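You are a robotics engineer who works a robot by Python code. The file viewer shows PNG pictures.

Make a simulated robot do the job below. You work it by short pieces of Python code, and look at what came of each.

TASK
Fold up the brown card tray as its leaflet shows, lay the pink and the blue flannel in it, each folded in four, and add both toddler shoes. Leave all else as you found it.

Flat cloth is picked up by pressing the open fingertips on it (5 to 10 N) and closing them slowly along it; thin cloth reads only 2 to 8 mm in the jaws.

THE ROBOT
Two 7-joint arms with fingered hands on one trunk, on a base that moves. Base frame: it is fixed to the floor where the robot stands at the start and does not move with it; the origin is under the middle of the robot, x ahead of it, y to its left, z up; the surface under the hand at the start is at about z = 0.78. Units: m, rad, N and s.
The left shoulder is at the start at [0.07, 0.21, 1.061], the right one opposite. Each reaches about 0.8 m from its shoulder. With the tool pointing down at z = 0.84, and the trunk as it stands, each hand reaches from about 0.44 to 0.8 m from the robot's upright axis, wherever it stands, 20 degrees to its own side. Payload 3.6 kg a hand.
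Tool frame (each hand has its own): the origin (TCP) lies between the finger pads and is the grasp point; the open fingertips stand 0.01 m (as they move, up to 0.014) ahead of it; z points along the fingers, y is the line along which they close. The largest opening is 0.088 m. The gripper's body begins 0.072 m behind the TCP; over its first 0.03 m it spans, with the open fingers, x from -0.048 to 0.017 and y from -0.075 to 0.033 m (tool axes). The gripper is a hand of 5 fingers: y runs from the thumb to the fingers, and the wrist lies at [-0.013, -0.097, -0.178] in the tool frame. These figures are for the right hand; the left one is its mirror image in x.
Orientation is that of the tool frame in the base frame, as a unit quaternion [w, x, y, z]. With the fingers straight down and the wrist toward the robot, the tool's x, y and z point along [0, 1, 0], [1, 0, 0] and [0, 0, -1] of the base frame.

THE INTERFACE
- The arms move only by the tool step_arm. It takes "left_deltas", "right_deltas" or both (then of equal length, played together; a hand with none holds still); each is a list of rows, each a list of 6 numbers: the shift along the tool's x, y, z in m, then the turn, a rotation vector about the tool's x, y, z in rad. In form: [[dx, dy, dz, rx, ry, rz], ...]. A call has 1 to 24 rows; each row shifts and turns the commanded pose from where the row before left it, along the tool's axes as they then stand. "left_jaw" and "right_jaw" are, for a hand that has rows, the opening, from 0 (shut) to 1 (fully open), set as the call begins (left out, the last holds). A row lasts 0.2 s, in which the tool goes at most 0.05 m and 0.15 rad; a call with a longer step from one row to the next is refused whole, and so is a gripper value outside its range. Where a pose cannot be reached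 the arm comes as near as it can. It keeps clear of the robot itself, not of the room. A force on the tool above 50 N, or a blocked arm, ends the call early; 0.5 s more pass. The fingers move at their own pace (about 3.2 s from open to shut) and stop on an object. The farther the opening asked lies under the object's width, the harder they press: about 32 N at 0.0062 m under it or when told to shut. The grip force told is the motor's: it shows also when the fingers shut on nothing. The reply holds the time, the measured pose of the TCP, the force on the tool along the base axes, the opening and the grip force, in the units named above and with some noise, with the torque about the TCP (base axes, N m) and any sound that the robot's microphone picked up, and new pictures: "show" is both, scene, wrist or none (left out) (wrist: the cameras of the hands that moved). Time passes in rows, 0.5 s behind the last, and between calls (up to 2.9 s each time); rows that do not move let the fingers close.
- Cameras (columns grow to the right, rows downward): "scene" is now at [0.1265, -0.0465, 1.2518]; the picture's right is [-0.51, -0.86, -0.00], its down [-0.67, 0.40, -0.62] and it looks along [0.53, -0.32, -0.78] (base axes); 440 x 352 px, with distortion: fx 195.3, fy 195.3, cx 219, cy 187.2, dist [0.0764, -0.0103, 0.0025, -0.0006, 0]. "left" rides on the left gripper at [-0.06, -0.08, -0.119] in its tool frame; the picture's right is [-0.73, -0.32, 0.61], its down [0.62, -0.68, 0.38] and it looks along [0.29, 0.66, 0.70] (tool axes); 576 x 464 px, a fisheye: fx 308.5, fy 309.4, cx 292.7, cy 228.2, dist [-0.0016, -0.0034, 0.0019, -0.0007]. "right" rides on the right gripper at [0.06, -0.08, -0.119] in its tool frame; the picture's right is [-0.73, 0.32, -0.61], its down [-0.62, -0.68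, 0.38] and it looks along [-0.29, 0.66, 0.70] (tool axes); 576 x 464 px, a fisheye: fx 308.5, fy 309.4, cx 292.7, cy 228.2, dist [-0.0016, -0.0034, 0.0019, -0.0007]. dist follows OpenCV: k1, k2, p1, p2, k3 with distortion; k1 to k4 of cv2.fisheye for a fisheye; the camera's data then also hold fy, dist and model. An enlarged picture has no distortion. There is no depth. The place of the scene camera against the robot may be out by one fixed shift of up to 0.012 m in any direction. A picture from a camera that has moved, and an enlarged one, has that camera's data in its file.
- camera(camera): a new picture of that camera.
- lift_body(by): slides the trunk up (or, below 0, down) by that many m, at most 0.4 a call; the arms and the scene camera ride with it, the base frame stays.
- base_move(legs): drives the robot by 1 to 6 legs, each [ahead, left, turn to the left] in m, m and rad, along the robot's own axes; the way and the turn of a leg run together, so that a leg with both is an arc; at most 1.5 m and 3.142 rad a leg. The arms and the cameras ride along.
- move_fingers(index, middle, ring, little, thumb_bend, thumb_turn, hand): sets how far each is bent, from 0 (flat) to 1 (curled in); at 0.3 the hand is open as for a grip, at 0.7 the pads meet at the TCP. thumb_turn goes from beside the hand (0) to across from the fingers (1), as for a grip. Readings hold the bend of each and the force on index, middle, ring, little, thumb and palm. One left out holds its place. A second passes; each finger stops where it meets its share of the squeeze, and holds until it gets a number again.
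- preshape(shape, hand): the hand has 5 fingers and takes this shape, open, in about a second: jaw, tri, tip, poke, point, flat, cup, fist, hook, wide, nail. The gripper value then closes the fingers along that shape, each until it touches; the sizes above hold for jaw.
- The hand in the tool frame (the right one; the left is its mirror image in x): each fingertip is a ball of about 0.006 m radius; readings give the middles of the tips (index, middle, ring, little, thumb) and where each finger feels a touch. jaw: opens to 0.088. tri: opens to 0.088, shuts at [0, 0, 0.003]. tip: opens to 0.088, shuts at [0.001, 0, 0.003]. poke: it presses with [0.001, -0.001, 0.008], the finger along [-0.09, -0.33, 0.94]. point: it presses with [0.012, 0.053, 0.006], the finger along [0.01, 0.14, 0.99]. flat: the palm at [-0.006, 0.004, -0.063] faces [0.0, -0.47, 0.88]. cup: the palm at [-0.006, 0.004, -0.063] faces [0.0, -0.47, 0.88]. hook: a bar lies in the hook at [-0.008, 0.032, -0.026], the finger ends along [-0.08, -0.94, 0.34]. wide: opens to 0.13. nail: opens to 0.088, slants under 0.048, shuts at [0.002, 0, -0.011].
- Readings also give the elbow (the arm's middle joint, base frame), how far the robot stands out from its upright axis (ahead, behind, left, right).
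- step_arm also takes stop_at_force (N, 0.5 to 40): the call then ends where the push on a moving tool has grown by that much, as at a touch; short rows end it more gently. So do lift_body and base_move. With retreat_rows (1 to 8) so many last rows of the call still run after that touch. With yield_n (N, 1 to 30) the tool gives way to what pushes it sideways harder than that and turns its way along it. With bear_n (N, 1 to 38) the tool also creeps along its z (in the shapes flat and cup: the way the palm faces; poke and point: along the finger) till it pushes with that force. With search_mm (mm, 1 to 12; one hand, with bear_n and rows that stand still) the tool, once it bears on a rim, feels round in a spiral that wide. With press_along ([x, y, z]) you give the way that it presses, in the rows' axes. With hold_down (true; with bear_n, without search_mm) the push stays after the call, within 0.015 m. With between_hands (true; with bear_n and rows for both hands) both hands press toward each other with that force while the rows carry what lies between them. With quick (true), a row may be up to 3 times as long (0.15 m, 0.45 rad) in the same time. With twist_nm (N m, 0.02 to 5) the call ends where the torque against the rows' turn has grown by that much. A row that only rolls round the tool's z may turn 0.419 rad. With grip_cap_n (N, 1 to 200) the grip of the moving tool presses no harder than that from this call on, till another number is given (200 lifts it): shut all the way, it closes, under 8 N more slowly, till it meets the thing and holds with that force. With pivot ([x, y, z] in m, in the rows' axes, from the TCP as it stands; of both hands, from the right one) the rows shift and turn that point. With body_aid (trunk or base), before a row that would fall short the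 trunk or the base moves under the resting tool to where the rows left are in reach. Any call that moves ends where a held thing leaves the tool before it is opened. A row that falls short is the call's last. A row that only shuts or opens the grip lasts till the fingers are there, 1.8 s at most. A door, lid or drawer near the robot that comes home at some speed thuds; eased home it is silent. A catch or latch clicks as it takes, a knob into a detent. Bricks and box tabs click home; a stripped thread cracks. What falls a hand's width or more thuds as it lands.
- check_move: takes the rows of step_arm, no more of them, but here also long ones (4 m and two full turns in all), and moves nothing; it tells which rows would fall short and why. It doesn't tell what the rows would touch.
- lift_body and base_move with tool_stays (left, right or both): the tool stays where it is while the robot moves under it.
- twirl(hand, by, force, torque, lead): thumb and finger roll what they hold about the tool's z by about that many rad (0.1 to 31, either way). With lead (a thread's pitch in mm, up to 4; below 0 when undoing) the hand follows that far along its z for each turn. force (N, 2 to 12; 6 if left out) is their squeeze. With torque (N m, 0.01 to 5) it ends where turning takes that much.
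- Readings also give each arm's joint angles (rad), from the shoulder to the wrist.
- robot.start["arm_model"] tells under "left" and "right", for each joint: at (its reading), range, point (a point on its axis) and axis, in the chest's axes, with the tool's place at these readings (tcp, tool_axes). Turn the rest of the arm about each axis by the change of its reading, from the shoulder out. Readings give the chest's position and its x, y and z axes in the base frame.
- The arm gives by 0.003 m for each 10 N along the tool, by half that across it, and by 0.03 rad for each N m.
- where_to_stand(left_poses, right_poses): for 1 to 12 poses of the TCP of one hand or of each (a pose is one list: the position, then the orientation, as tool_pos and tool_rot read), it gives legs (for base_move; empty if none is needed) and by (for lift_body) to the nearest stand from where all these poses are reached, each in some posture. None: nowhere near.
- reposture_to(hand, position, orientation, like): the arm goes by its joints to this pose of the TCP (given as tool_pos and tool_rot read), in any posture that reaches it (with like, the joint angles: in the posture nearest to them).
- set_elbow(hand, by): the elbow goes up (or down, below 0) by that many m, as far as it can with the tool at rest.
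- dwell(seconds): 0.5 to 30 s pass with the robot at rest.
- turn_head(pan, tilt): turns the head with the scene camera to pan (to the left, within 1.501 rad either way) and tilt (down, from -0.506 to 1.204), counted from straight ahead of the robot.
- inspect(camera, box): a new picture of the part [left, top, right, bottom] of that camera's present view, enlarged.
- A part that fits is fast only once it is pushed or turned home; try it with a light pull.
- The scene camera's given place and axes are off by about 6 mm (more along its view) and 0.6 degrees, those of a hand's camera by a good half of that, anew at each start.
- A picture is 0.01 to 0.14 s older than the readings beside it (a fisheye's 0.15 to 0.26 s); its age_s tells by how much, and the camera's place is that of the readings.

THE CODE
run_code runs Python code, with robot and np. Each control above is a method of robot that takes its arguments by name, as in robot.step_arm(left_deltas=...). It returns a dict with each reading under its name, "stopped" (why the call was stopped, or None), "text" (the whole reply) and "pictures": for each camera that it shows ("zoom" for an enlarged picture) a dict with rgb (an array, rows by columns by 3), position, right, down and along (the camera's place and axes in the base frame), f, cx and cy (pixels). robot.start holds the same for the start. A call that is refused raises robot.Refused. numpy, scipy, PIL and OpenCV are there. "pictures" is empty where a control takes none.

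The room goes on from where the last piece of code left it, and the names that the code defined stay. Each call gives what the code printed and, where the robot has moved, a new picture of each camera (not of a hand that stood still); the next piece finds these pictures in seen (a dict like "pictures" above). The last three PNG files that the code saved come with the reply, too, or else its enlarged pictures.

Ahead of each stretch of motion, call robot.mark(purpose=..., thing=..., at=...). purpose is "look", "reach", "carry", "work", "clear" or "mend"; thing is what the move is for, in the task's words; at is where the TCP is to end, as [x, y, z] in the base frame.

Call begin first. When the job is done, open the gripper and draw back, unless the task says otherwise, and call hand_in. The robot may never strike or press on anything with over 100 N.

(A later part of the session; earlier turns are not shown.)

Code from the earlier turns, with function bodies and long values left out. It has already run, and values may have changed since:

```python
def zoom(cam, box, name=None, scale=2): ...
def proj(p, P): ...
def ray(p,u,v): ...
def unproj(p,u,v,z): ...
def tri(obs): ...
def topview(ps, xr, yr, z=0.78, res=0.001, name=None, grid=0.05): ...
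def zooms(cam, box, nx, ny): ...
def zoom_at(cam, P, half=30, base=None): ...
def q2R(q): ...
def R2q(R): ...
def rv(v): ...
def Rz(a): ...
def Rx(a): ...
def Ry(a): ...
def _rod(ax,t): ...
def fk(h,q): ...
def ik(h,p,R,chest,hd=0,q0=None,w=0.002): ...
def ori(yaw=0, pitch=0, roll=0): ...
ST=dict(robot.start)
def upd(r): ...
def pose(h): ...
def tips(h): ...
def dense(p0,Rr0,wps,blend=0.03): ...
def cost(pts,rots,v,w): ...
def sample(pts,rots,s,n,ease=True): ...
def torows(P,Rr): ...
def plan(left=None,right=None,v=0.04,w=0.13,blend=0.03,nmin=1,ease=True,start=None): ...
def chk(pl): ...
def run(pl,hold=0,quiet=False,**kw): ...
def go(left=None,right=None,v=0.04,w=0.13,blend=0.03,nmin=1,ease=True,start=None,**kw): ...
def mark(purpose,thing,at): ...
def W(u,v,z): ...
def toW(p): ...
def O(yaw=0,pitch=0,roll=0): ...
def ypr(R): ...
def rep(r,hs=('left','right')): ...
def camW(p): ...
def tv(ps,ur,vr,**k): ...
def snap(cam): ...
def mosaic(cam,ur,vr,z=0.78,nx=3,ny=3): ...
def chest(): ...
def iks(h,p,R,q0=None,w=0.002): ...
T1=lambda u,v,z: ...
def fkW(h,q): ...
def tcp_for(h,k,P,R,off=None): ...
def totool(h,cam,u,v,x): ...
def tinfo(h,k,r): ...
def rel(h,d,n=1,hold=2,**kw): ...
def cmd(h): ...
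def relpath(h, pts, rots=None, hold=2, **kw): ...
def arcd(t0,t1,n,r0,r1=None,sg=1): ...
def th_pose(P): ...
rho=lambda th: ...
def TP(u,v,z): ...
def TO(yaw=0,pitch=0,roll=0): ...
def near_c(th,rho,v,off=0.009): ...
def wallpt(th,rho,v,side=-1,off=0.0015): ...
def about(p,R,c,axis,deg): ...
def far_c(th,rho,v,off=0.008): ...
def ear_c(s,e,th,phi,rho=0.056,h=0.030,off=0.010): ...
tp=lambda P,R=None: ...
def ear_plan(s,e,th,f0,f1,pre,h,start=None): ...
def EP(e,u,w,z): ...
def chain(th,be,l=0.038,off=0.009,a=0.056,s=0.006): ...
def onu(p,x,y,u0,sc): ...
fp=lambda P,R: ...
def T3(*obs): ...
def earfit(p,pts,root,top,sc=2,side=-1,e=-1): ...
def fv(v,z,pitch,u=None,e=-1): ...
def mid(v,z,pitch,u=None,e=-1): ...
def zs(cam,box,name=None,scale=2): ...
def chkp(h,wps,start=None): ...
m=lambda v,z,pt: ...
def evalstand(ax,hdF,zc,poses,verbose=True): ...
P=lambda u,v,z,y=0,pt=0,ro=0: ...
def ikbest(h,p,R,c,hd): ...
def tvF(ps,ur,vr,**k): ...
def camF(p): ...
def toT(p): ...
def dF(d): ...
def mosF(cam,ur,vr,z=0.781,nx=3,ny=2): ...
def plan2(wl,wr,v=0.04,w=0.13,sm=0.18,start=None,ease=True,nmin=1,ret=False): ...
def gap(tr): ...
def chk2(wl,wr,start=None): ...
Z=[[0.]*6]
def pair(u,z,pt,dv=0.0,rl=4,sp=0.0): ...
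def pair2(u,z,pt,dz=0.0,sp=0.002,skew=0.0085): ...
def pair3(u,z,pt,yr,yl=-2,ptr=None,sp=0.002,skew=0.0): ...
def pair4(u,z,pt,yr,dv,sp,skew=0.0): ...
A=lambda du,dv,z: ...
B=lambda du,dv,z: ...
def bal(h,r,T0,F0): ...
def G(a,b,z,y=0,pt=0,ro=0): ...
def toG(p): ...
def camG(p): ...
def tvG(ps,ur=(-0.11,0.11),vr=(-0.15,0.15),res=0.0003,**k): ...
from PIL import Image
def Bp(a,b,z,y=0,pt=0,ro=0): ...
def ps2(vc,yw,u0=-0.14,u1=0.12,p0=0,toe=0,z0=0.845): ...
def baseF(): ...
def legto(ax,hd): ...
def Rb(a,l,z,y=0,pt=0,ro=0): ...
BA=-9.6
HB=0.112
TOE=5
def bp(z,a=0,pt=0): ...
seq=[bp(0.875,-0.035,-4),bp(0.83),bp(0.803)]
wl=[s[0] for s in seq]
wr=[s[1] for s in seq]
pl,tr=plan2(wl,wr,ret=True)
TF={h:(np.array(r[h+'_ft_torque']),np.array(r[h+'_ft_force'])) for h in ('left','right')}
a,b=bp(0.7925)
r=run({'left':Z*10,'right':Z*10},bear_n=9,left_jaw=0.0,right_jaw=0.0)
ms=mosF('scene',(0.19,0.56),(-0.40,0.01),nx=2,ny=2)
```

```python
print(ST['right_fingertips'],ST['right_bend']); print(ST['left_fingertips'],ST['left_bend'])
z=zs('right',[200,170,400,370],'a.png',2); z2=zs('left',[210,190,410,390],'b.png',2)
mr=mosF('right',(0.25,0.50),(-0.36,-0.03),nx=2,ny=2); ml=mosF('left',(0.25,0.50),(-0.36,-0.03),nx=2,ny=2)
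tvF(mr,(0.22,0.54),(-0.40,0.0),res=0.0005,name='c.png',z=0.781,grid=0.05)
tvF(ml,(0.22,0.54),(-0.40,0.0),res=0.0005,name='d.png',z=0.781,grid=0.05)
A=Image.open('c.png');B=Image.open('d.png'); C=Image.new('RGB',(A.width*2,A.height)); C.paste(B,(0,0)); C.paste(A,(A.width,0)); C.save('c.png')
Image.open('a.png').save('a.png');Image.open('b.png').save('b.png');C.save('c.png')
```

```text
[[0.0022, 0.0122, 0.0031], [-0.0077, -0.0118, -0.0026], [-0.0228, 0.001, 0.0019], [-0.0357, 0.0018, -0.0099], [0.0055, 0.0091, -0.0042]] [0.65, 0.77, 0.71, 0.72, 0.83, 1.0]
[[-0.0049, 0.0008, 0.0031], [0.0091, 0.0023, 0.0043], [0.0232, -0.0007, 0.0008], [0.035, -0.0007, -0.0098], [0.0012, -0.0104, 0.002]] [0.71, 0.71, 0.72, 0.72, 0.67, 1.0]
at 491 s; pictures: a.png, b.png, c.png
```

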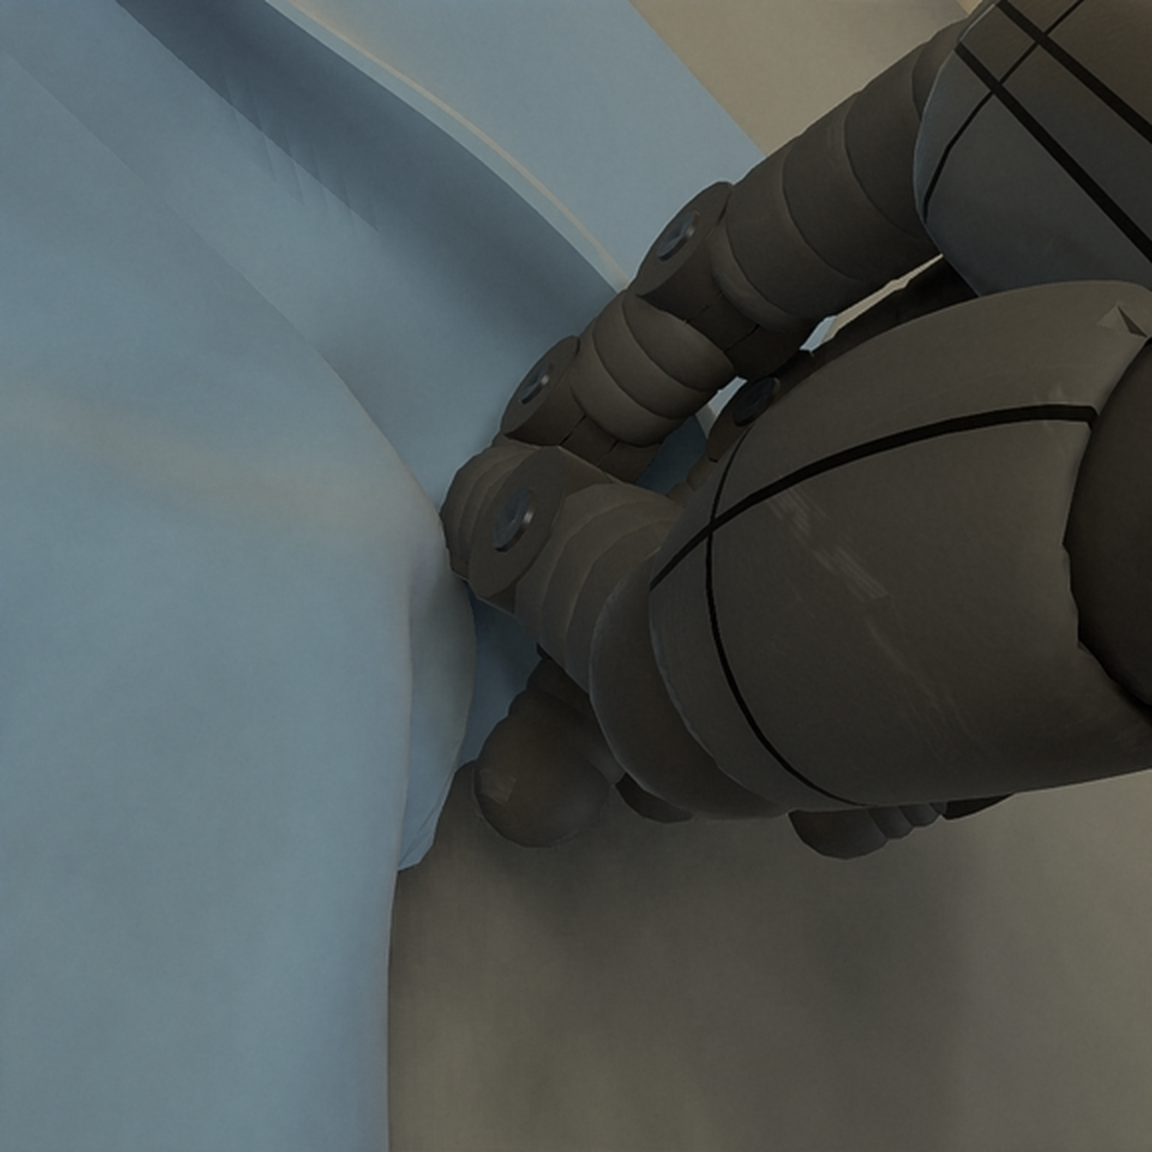

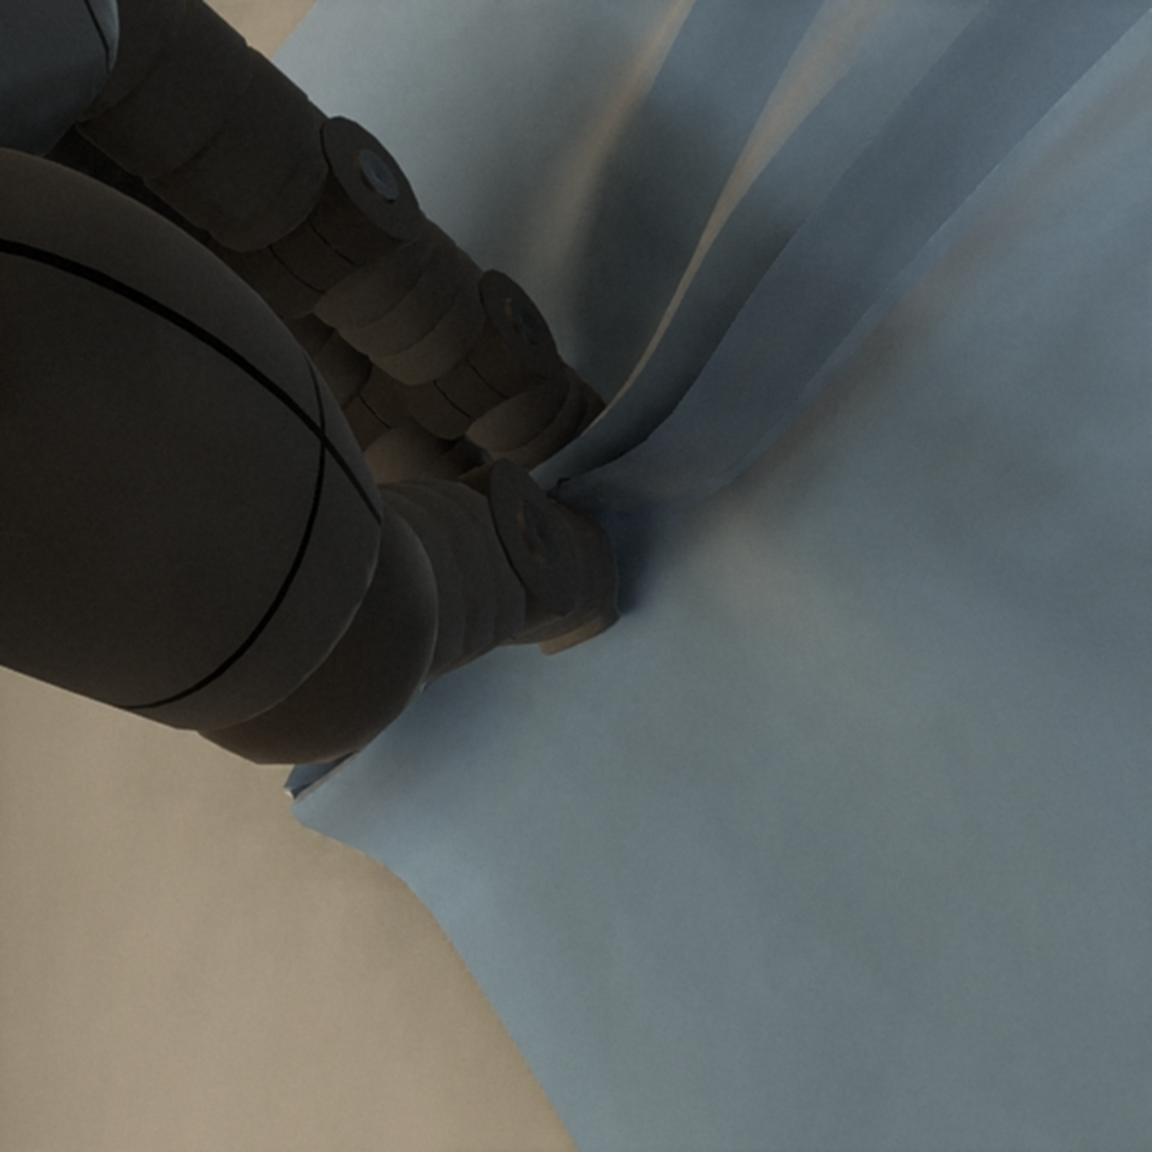

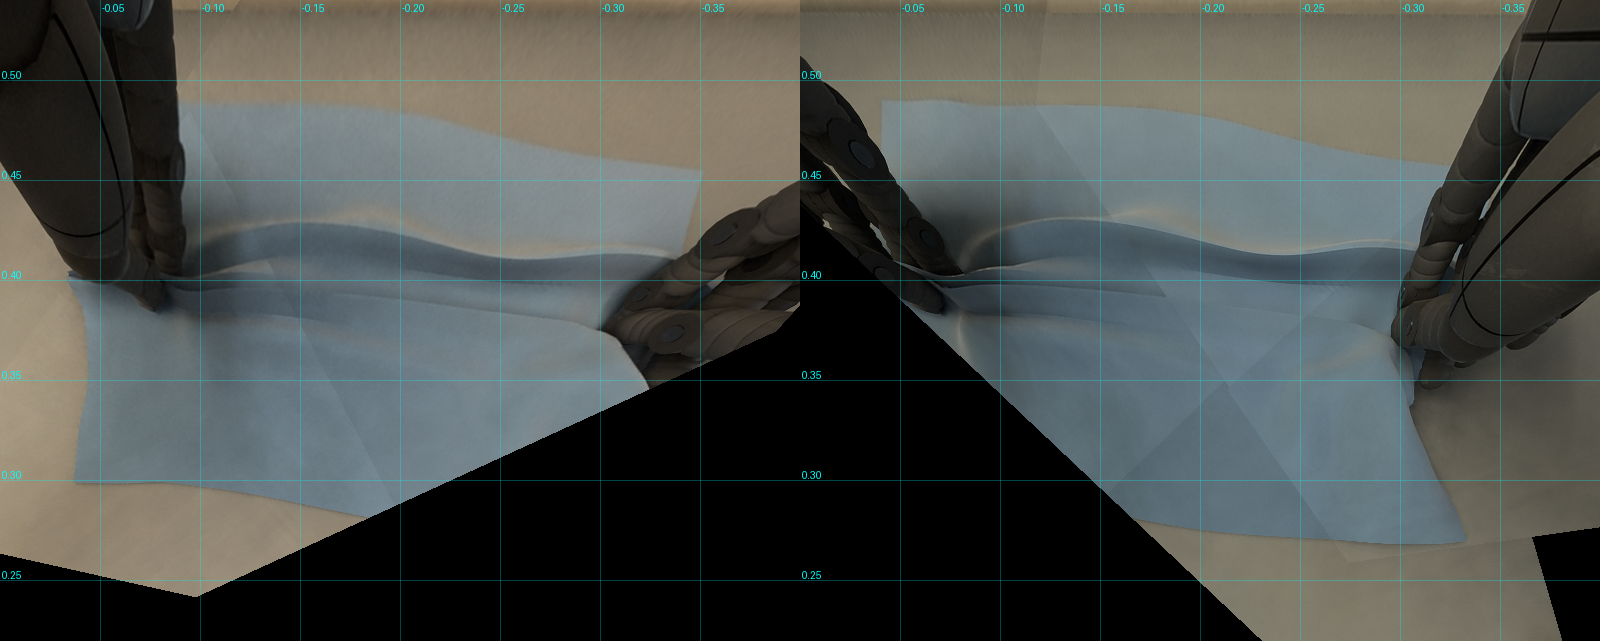

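```python
st={'right':cmd('right')}
p0=toT(pose('right')[0]); yw=BA+TOE
wps=[P(p0[0],p0[1],0.805,yw,0,-3.5),P(p0[0]-0.012,p0[1]+0.002,0.825,yw,0,-3),P(0.318,-0.279,0.822,yw,0,-2),P(0.314,-0.278,0.7935,yw,0,-2)]
chkp('right',wps)
mark('mend','blue flannel',wps[-1][0])
r=go(right=wps,start=st,v=0.013,blend=0.012,right_jaw=0.4,hold=1)
ms=mosF('scene',(0.19,0.56),(-0.40,0.01),nx=2,ny=2)
tvF(ms,(0.17,0.58),(-0.42,0.03),res=0.0005,name='c.png',z=0.781,grid=0.05)
print(ST['right_fingertips'])
```

```text
every row is in reach
right 
t 493.6 stopped: None
  right W [ 0.699  -0.3637  0.7938] ypr [1.1, 0.4, -2.2] F [ 0.5 -0.3  0.2] w 0.035 g 0.0 ff [0.0, 0.1, 0.1, 0.0, 0.2, 0.0]
  >> right joints allow a turn about the tool's z of: [1.222, -0.524]
[[0.0058, 0.0233, 0.003], [-0.0095, 0.0229, 0.0029], [-0.0224, 0.0237, -0.0006], [-0.0352, 0.0267, -0.0105], [-0.0004, -0.0253, 0.0034]]
at 494 s; pictures: scene, right, c.png
```

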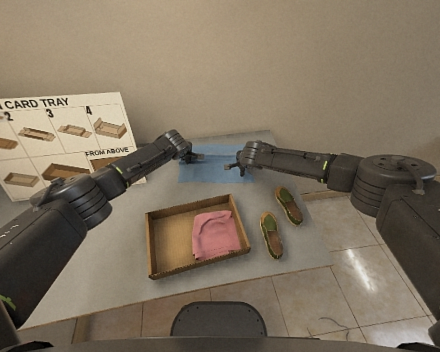

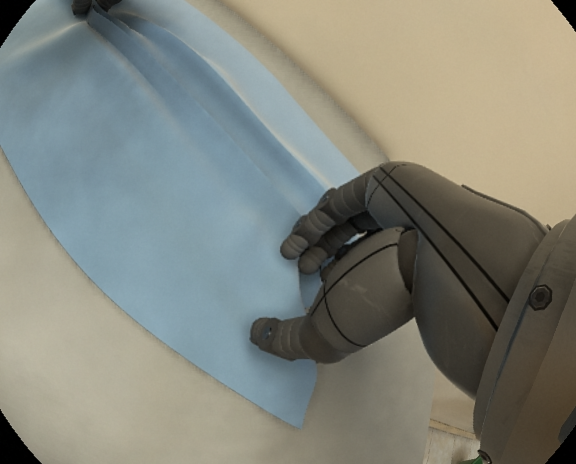

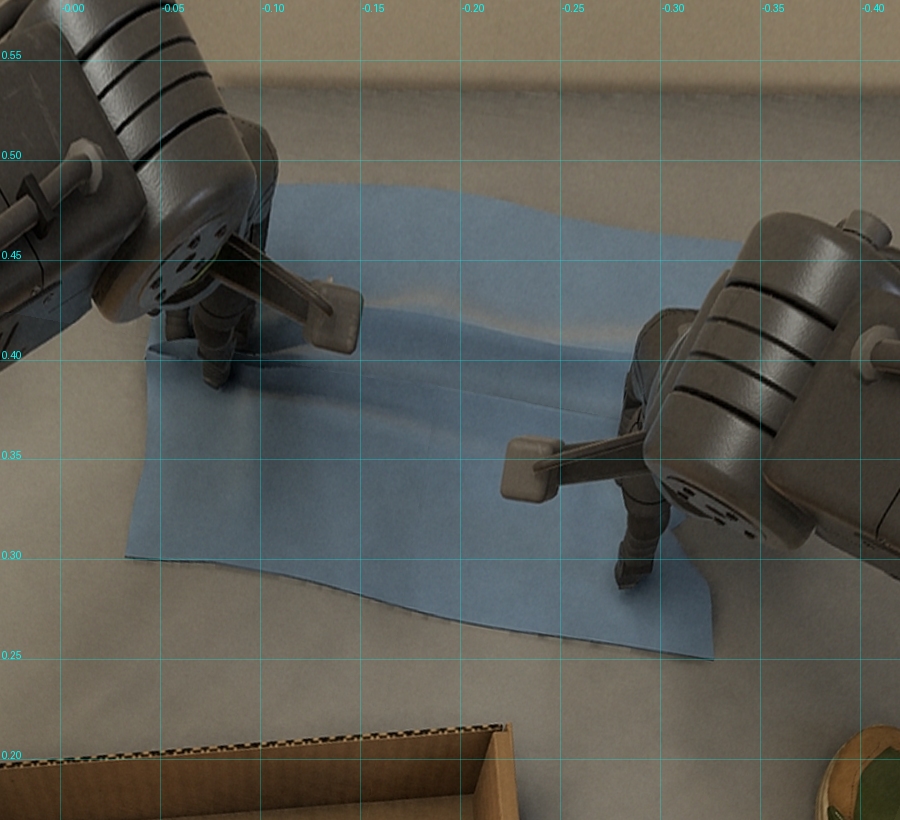

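```python
z=zs('right',[200,170,400,400],'a.png',2)
ml=mosF('left',(0.24,0.48),(-0.36,-0.2),nx=1,ny=1)
Image.fromarray(ml[1]['rgb']).resize((1152,1152*ml[1]['rgb'].shape[0]//ml[1]['rgb'].shape[1])).save('b.png')
```

```text
at 494 s; pictures: a.png, b.png
```

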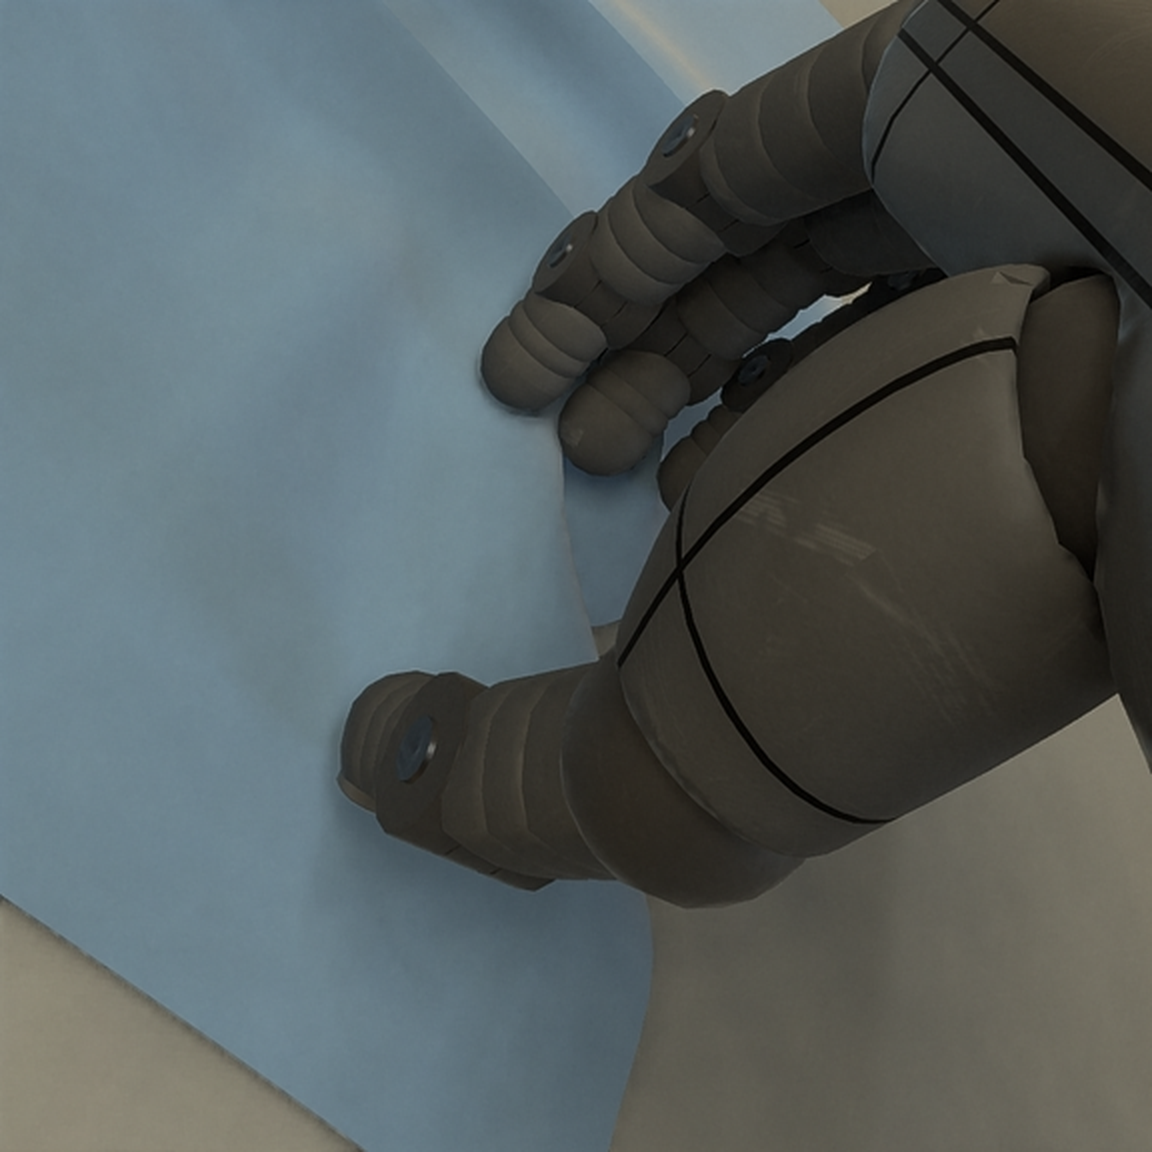

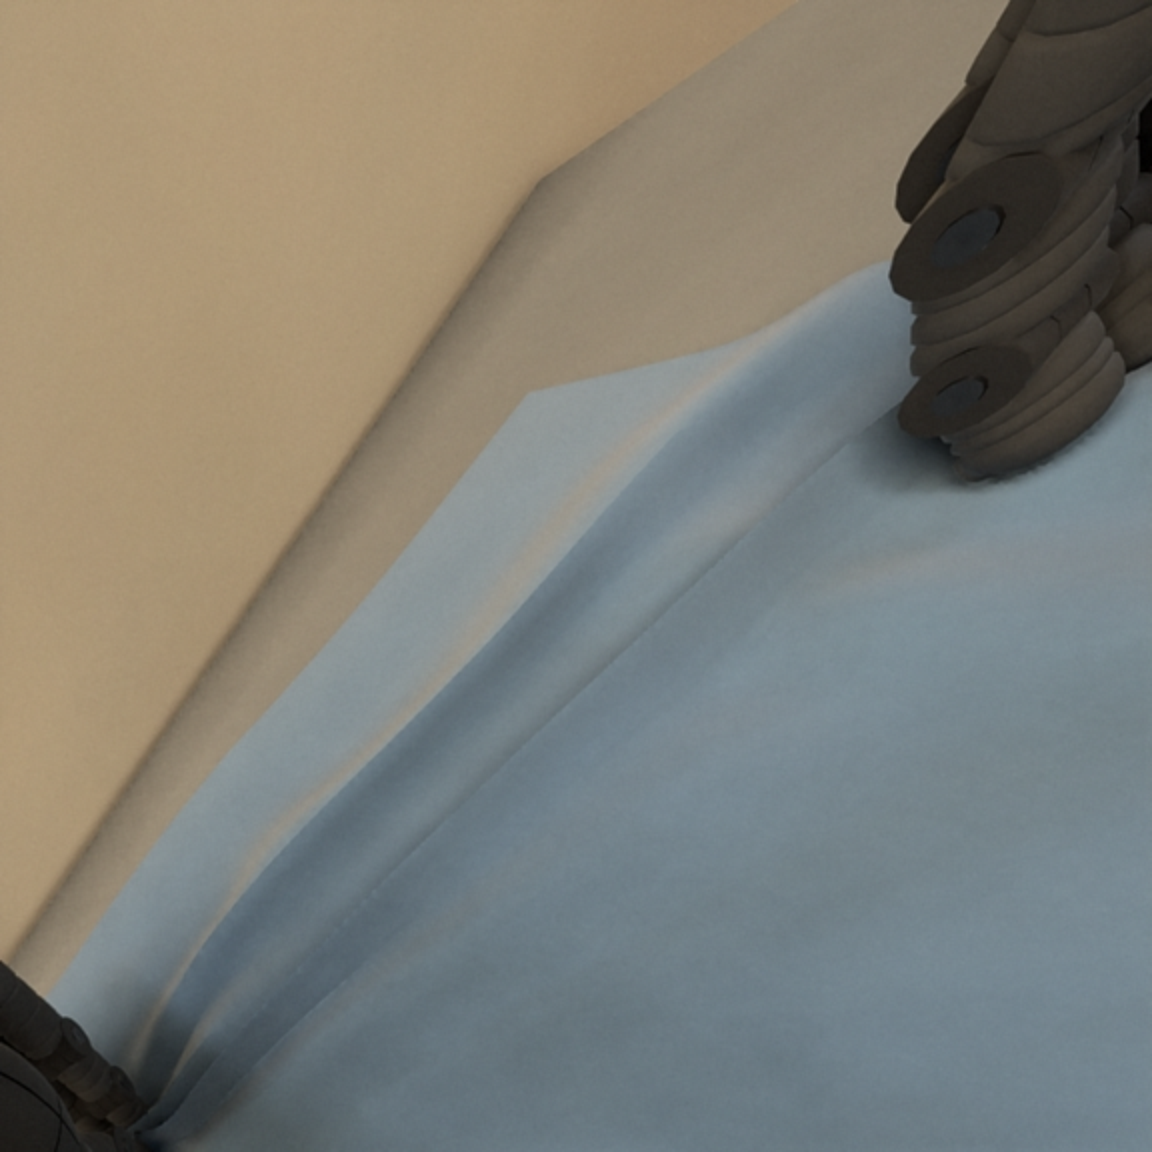

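```python
T0=np.array(r['right_ft_torque']); F0=np.array(r['right_ft_force'])
mark('mend','blue flannel',P(0.268,-0.284,0.797)[0])
r=go(right=[P(0.309,-0.281,0.7995,yw,-17,-2)],v=0.01,quiet=True)
r=run({'right':Z*4},bear_n=4); bal('right',r,T0,F0)
st={'right':cmd('right')}; c=toT(st['right'][0])
r=go(right=[P(c[0]-0.042,c[1]-0.003,c[2],yw,-17,-2)],start=st,v=0.008,bear_n=4)
ms=mosF('scene',(0.19,0.56),(-0.40,0.01),nx=2,ny=2)
tvF(ms,(0.17,0.58),(-0.42,0.03),res=0.0005,name='c.png',z=0.781,grid=0.05)
```

```text
t 496.6 stopped: None
  right W [ 0.6962 -0.3668  0.7973] ypr [1.7, -16.9, -1.7] F [-0.7 -0.3  4.1] w 0.0355 g 0.1 ff [0.0, 0.1, 0.0, 0.1, 0.1, 0.0]
  >> right joints allow a turn about the tool's z of: [0.873, -1.92]
right F tool [-0.1  0.  -4.1] T tool [ 0.059 -0.021  0.023] centre of pressure y -0.0146 x -0.0052 [0.801  0.8015 0.8054 0.8161 0.7882]
t 498.8 stopped: None
  right W [ 0.6575 -0.3724  0.7959] ypr [1.7, -16.9, -2.0] F [ 3.8  1.2 13.1] w 0.035 g 0.1 ff [0.1, 0.0, 0.0, 0.0, 0.1, 0.0]
  >> right joints allow a turn about the tool's z of: [0.698, -2.793]
at 499 s; pictures: scene, right, c.png
```

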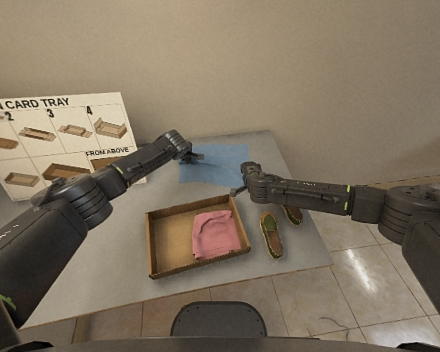

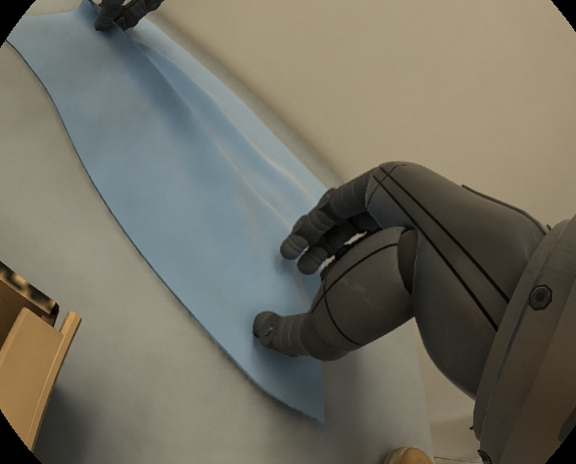

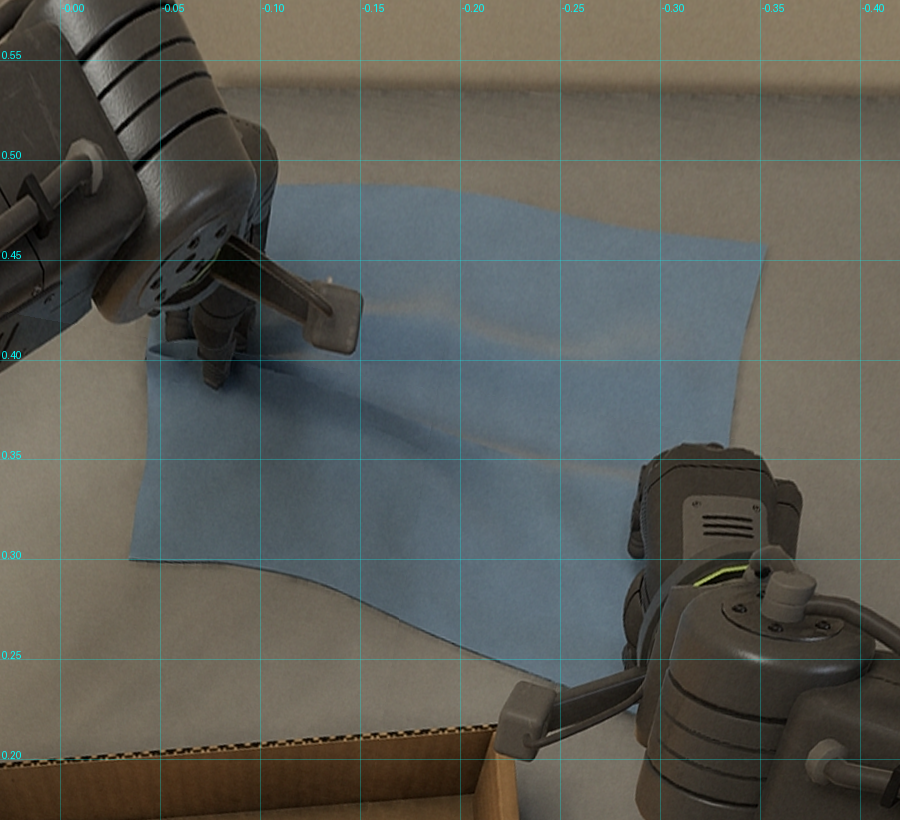

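```python
mr=mosF('right',(0.19,0.50),(-0.36,-0.1),nx=2,ny=2); ml=mosF('left',(0.19,0.50),(-0.36,-0.1),nx=2,ny=2)
tvF(mr,(0.18,0.52),(-0.40,0.0),res=0.0005,name='c.png',z=0.781,grid=0.05)
tvF(ml,(0.18,0.52),(-0.40,0.0),res=0.0005,name='d.png',z=0.781,grid=0.05)
A=Image.open('c.png');B=Image.open('d.png'); C=Image.new('RGB',(A.width*2,A.height)); C.paste(B,(0,0)); C.paste(A,(A.width,0)); C.save('c.png')
z=zs('right',[180,170,400,440],'a.png',2)
import os; os.remove('d.png')
```

```text
at 500 s; pictures: c.png, a.png
```

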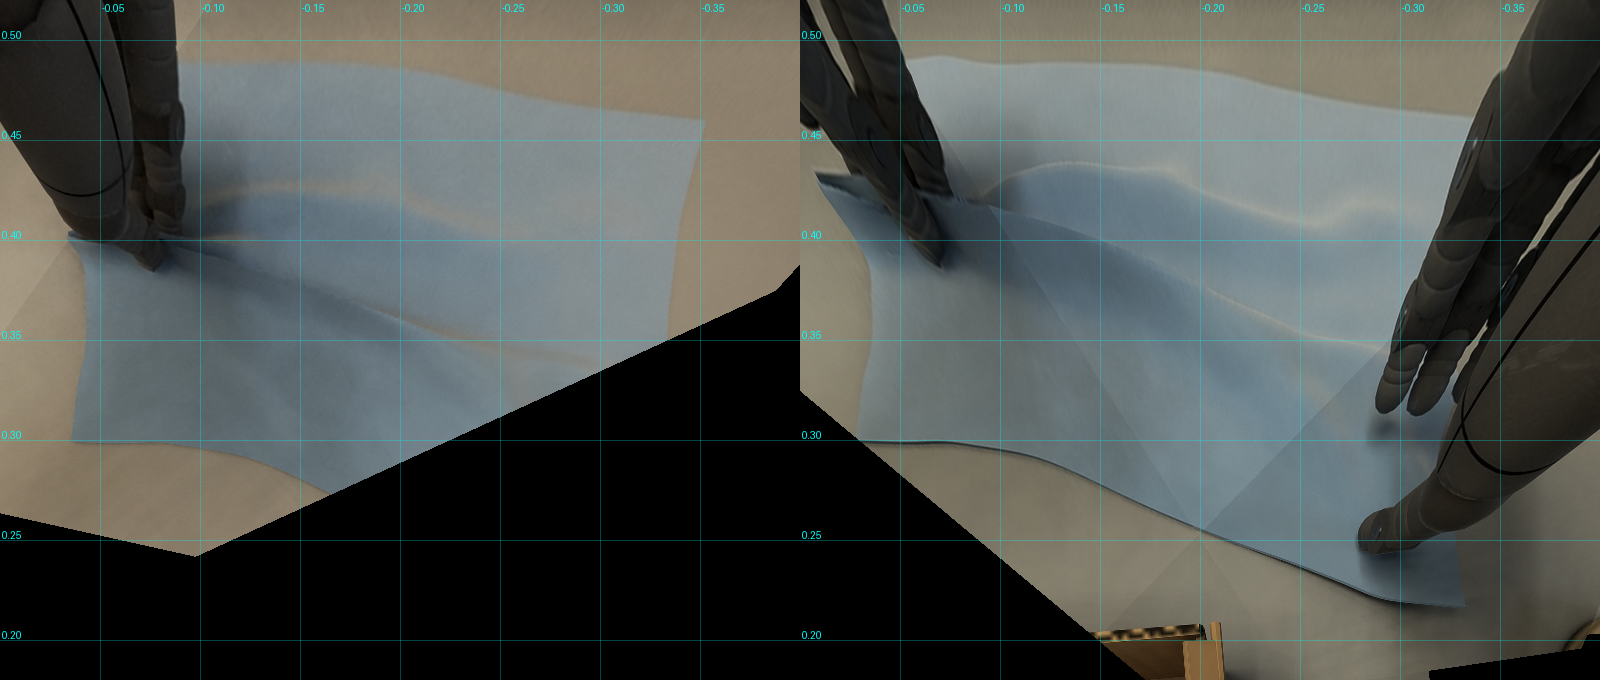

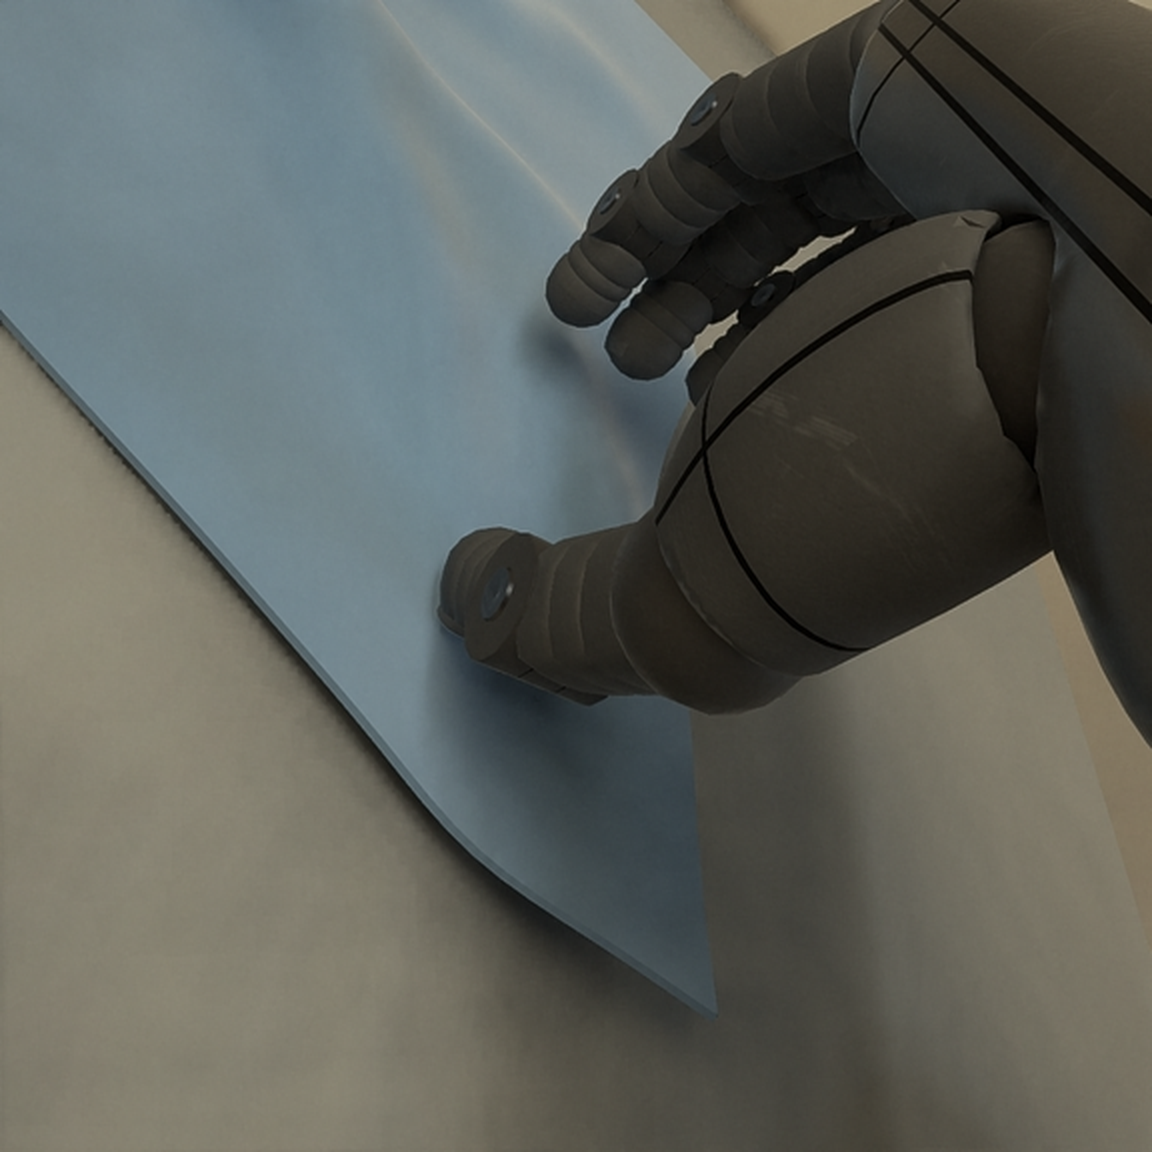

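```python
st={'right':cmd('right')}; c=toT(st['right'][0]); yw=-6
wps=[P(c[0]+0.002,c[1],0.812,yw,-15,-2),P(0.31,-0.285,0.82,yw,-7,-2),P(0.345,-0.285,0.815,yw,0,-2),P(0.345,-0.285,0.80,yw,0,-2)]
chkp('right',wps)
mark('mend','blue flannel',P(0.345,-0.285,0.79)[0])
r=go(right=wps,start=st,v=0.02,blend=0.012,right_jaw=0.55,hold=2)
T0=np.array(r['right_ft_torque']); F0=np.array(r['right_ft_force'])
r=go(right=[P(0.345,-0.285,0.7925,yw,0,-2)],v=0.008,quiet=True)
r=run({'right':Z*7},bear_n=8); bal('right',r,T0,F0)
ms=mosF('scene',(0.19,0.56),(-0.40,0.01),nx=2,ny=2)
mr=mosF('right',(0.19,0.50),(-0.36,-0.1),nx=2,ny=2)
tvF(mr,(0.18,0.52),(-0.40,0.0),res=0.0005,name='c.png',z=0.781,grid=0.05)
print(toT(tips('right')))
```

```text
every row is in reach
right 
t 501.5 stopped: None
  right W [ 0.732  -0.367   0.8004] ypr [-0.2, -0.4, -2.1] F [ 0.3 -0.1 -0.1] w 0.0481 g 0.0 ff [0.0, 0.0, 0.0, 0.0, 0.0, 0.0]
  >> right joints allow a turn about the tool's z of: [0.873, -0.349]
t 504.2 stopped: None
  right W [ 0.7322 -0.3673  0.7895] ypr [-0.8, -0.2, -2.0] F [ 1.3 -0.4  5.5] w 0.0337 g 4.6 ff [0.0, 0.0, 0.1, 0.0, 0.1, 0.0]
  >> right joints allow a turn about the tool's z of: [0.873, -0.349]
right F tool [-0.4  1.  -5.6] T tool [-0.191  0.061 -0.003] centre of pressure y 0.0342 x 0.0110 [0.7864 0.7876 0.79   0.8005 0.7878]
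[[ 0.3677 -0.282   0.7864]
 [ 0.3679 -0.2979  0.7876]
 [ 0.3652 -0.3101  0.79  ]
 [ 0.3658 -0.3224  0.8005]
 [ 0.3319 -0.2821  0.7878]]
at 504 s; pictures: scene, right, c.png
```

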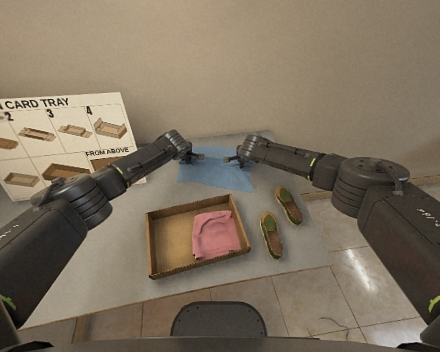

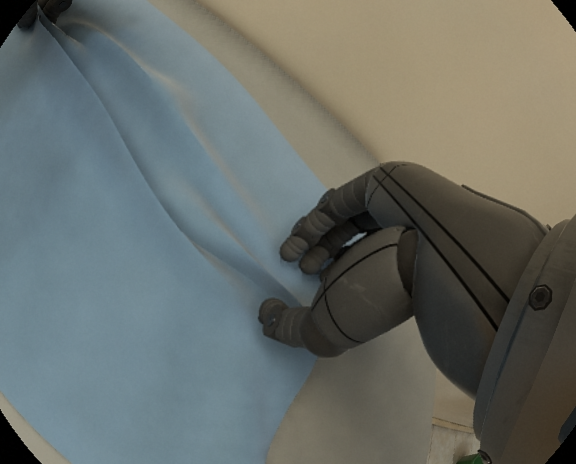

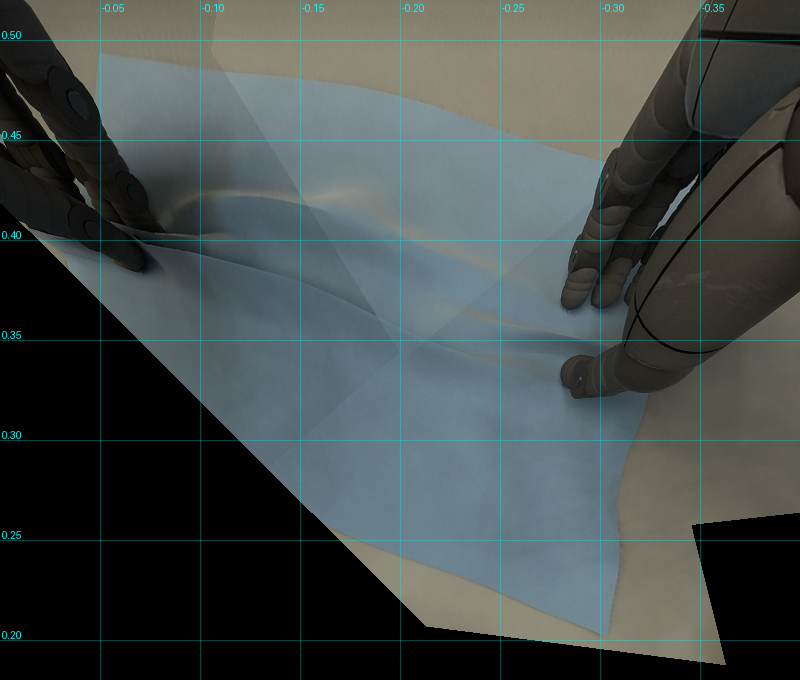

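```python
print(r['text'])
tvF(ms,(0.17,0.58),(-0.42,0.03),res=0.0005,name='c.png',z=0.781,grid=0.05)
z=zs('right',[180,170,400,400],'a.png',2)
z2=zoom_at('left',pose('right')[0],half=50); Image.fromarray(z2['rgb']).resize((1000,int(1000*z2['rgb'].shape[0]/z2['rgb'].shape[1]))).save('b.png')
```

```text
time: 504.2
left_tool_pos: [0.7002, -0.3409, 0.7908]
left_tool_rot: [-0.017, 0.833, 0.552, 0.027]
left_ft_force: [-1.1, -0.6, 9.9]
left_mean force: [-0.35, -0.96, 9.56]
left_ft_torque: [0.09, -0.01, 0.07]
left_width: 0.0
left_grip_force: 32.1
left_shape: jaw
left_bend: [0.71, 0.71, 0.72, 0.72, 0.67, 1.0]
left_finger forces: [0.1, 0.0, 0.0, 0.0, 0.1, 0.0]
left_fingertips: [[-0.0049, 0.0008, 0.0031], [0.0091, 0.0023, 0.0043], [0.0232, -0.0007, 0.0008], [0.035, -0.0007, -0.0098], [0.0012, -0.0104, 0.002]]
left_joint angles: [0.976, 0.298, -1.241, 0.934, 0.55, -0.843, 0.742]
left_elbow: [0.422, -0.092, 1.051]
right_tool_pos: [0.6197, -0.5357, 0.7895]
right_tool_rot: [0.012, 0.793, 0.609, -0.013]
right_ft_force: [1.2, -0.7, 5.5]
right_mean force: [-0.41, -0.44, 6.71]
right_ft_torque: [0.02, -0.15, 0.03]
right_width: 0.0337
right_grip_force: 4.6
right_shape: jaw
right_bend: [0.57, 0.56, 0.56, 0.56, 0.58, 1.0]
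right_finger forces: [0.0, 0.0, 0.1, 0.0, 0.1, 0.0]
right_fingertips: [[0.0053, 0.0211, 0.003], [-0.0105, 0.0231, 0.0023], [-0.023, 0.0218, 0.0004], [-0.0355, 0.0238, -0.0097], [0.0011, -0.0145, 0.0016]]
right_joint angles: [1.136, 0.265, -1.637, 0.976, 0.684, -0.792, 1.056]
right_elbow: [0.269, -0.607, 1.083]
right joints allow a turn about the tool's z of: [0.873, -0.349]
trunk travel left (down, up): [-0.748, 0.192]
robot x, y, heading: [0.0255, -0.2476, -0.32]
stands out: [0.71, 0.27, 0.35, 0.33]
chest position: [0.0282, -0.249, 1.212]
chest axes: [[0.9476, -0.3196, -0.0014], [0.3196, 0.9476, 0.0001], [0.0013, -0.0005, 1.0]]
head pan, tilt: [-0.002, 0.979]
at 504 s; pictures: c.png, a.png, b.png
```

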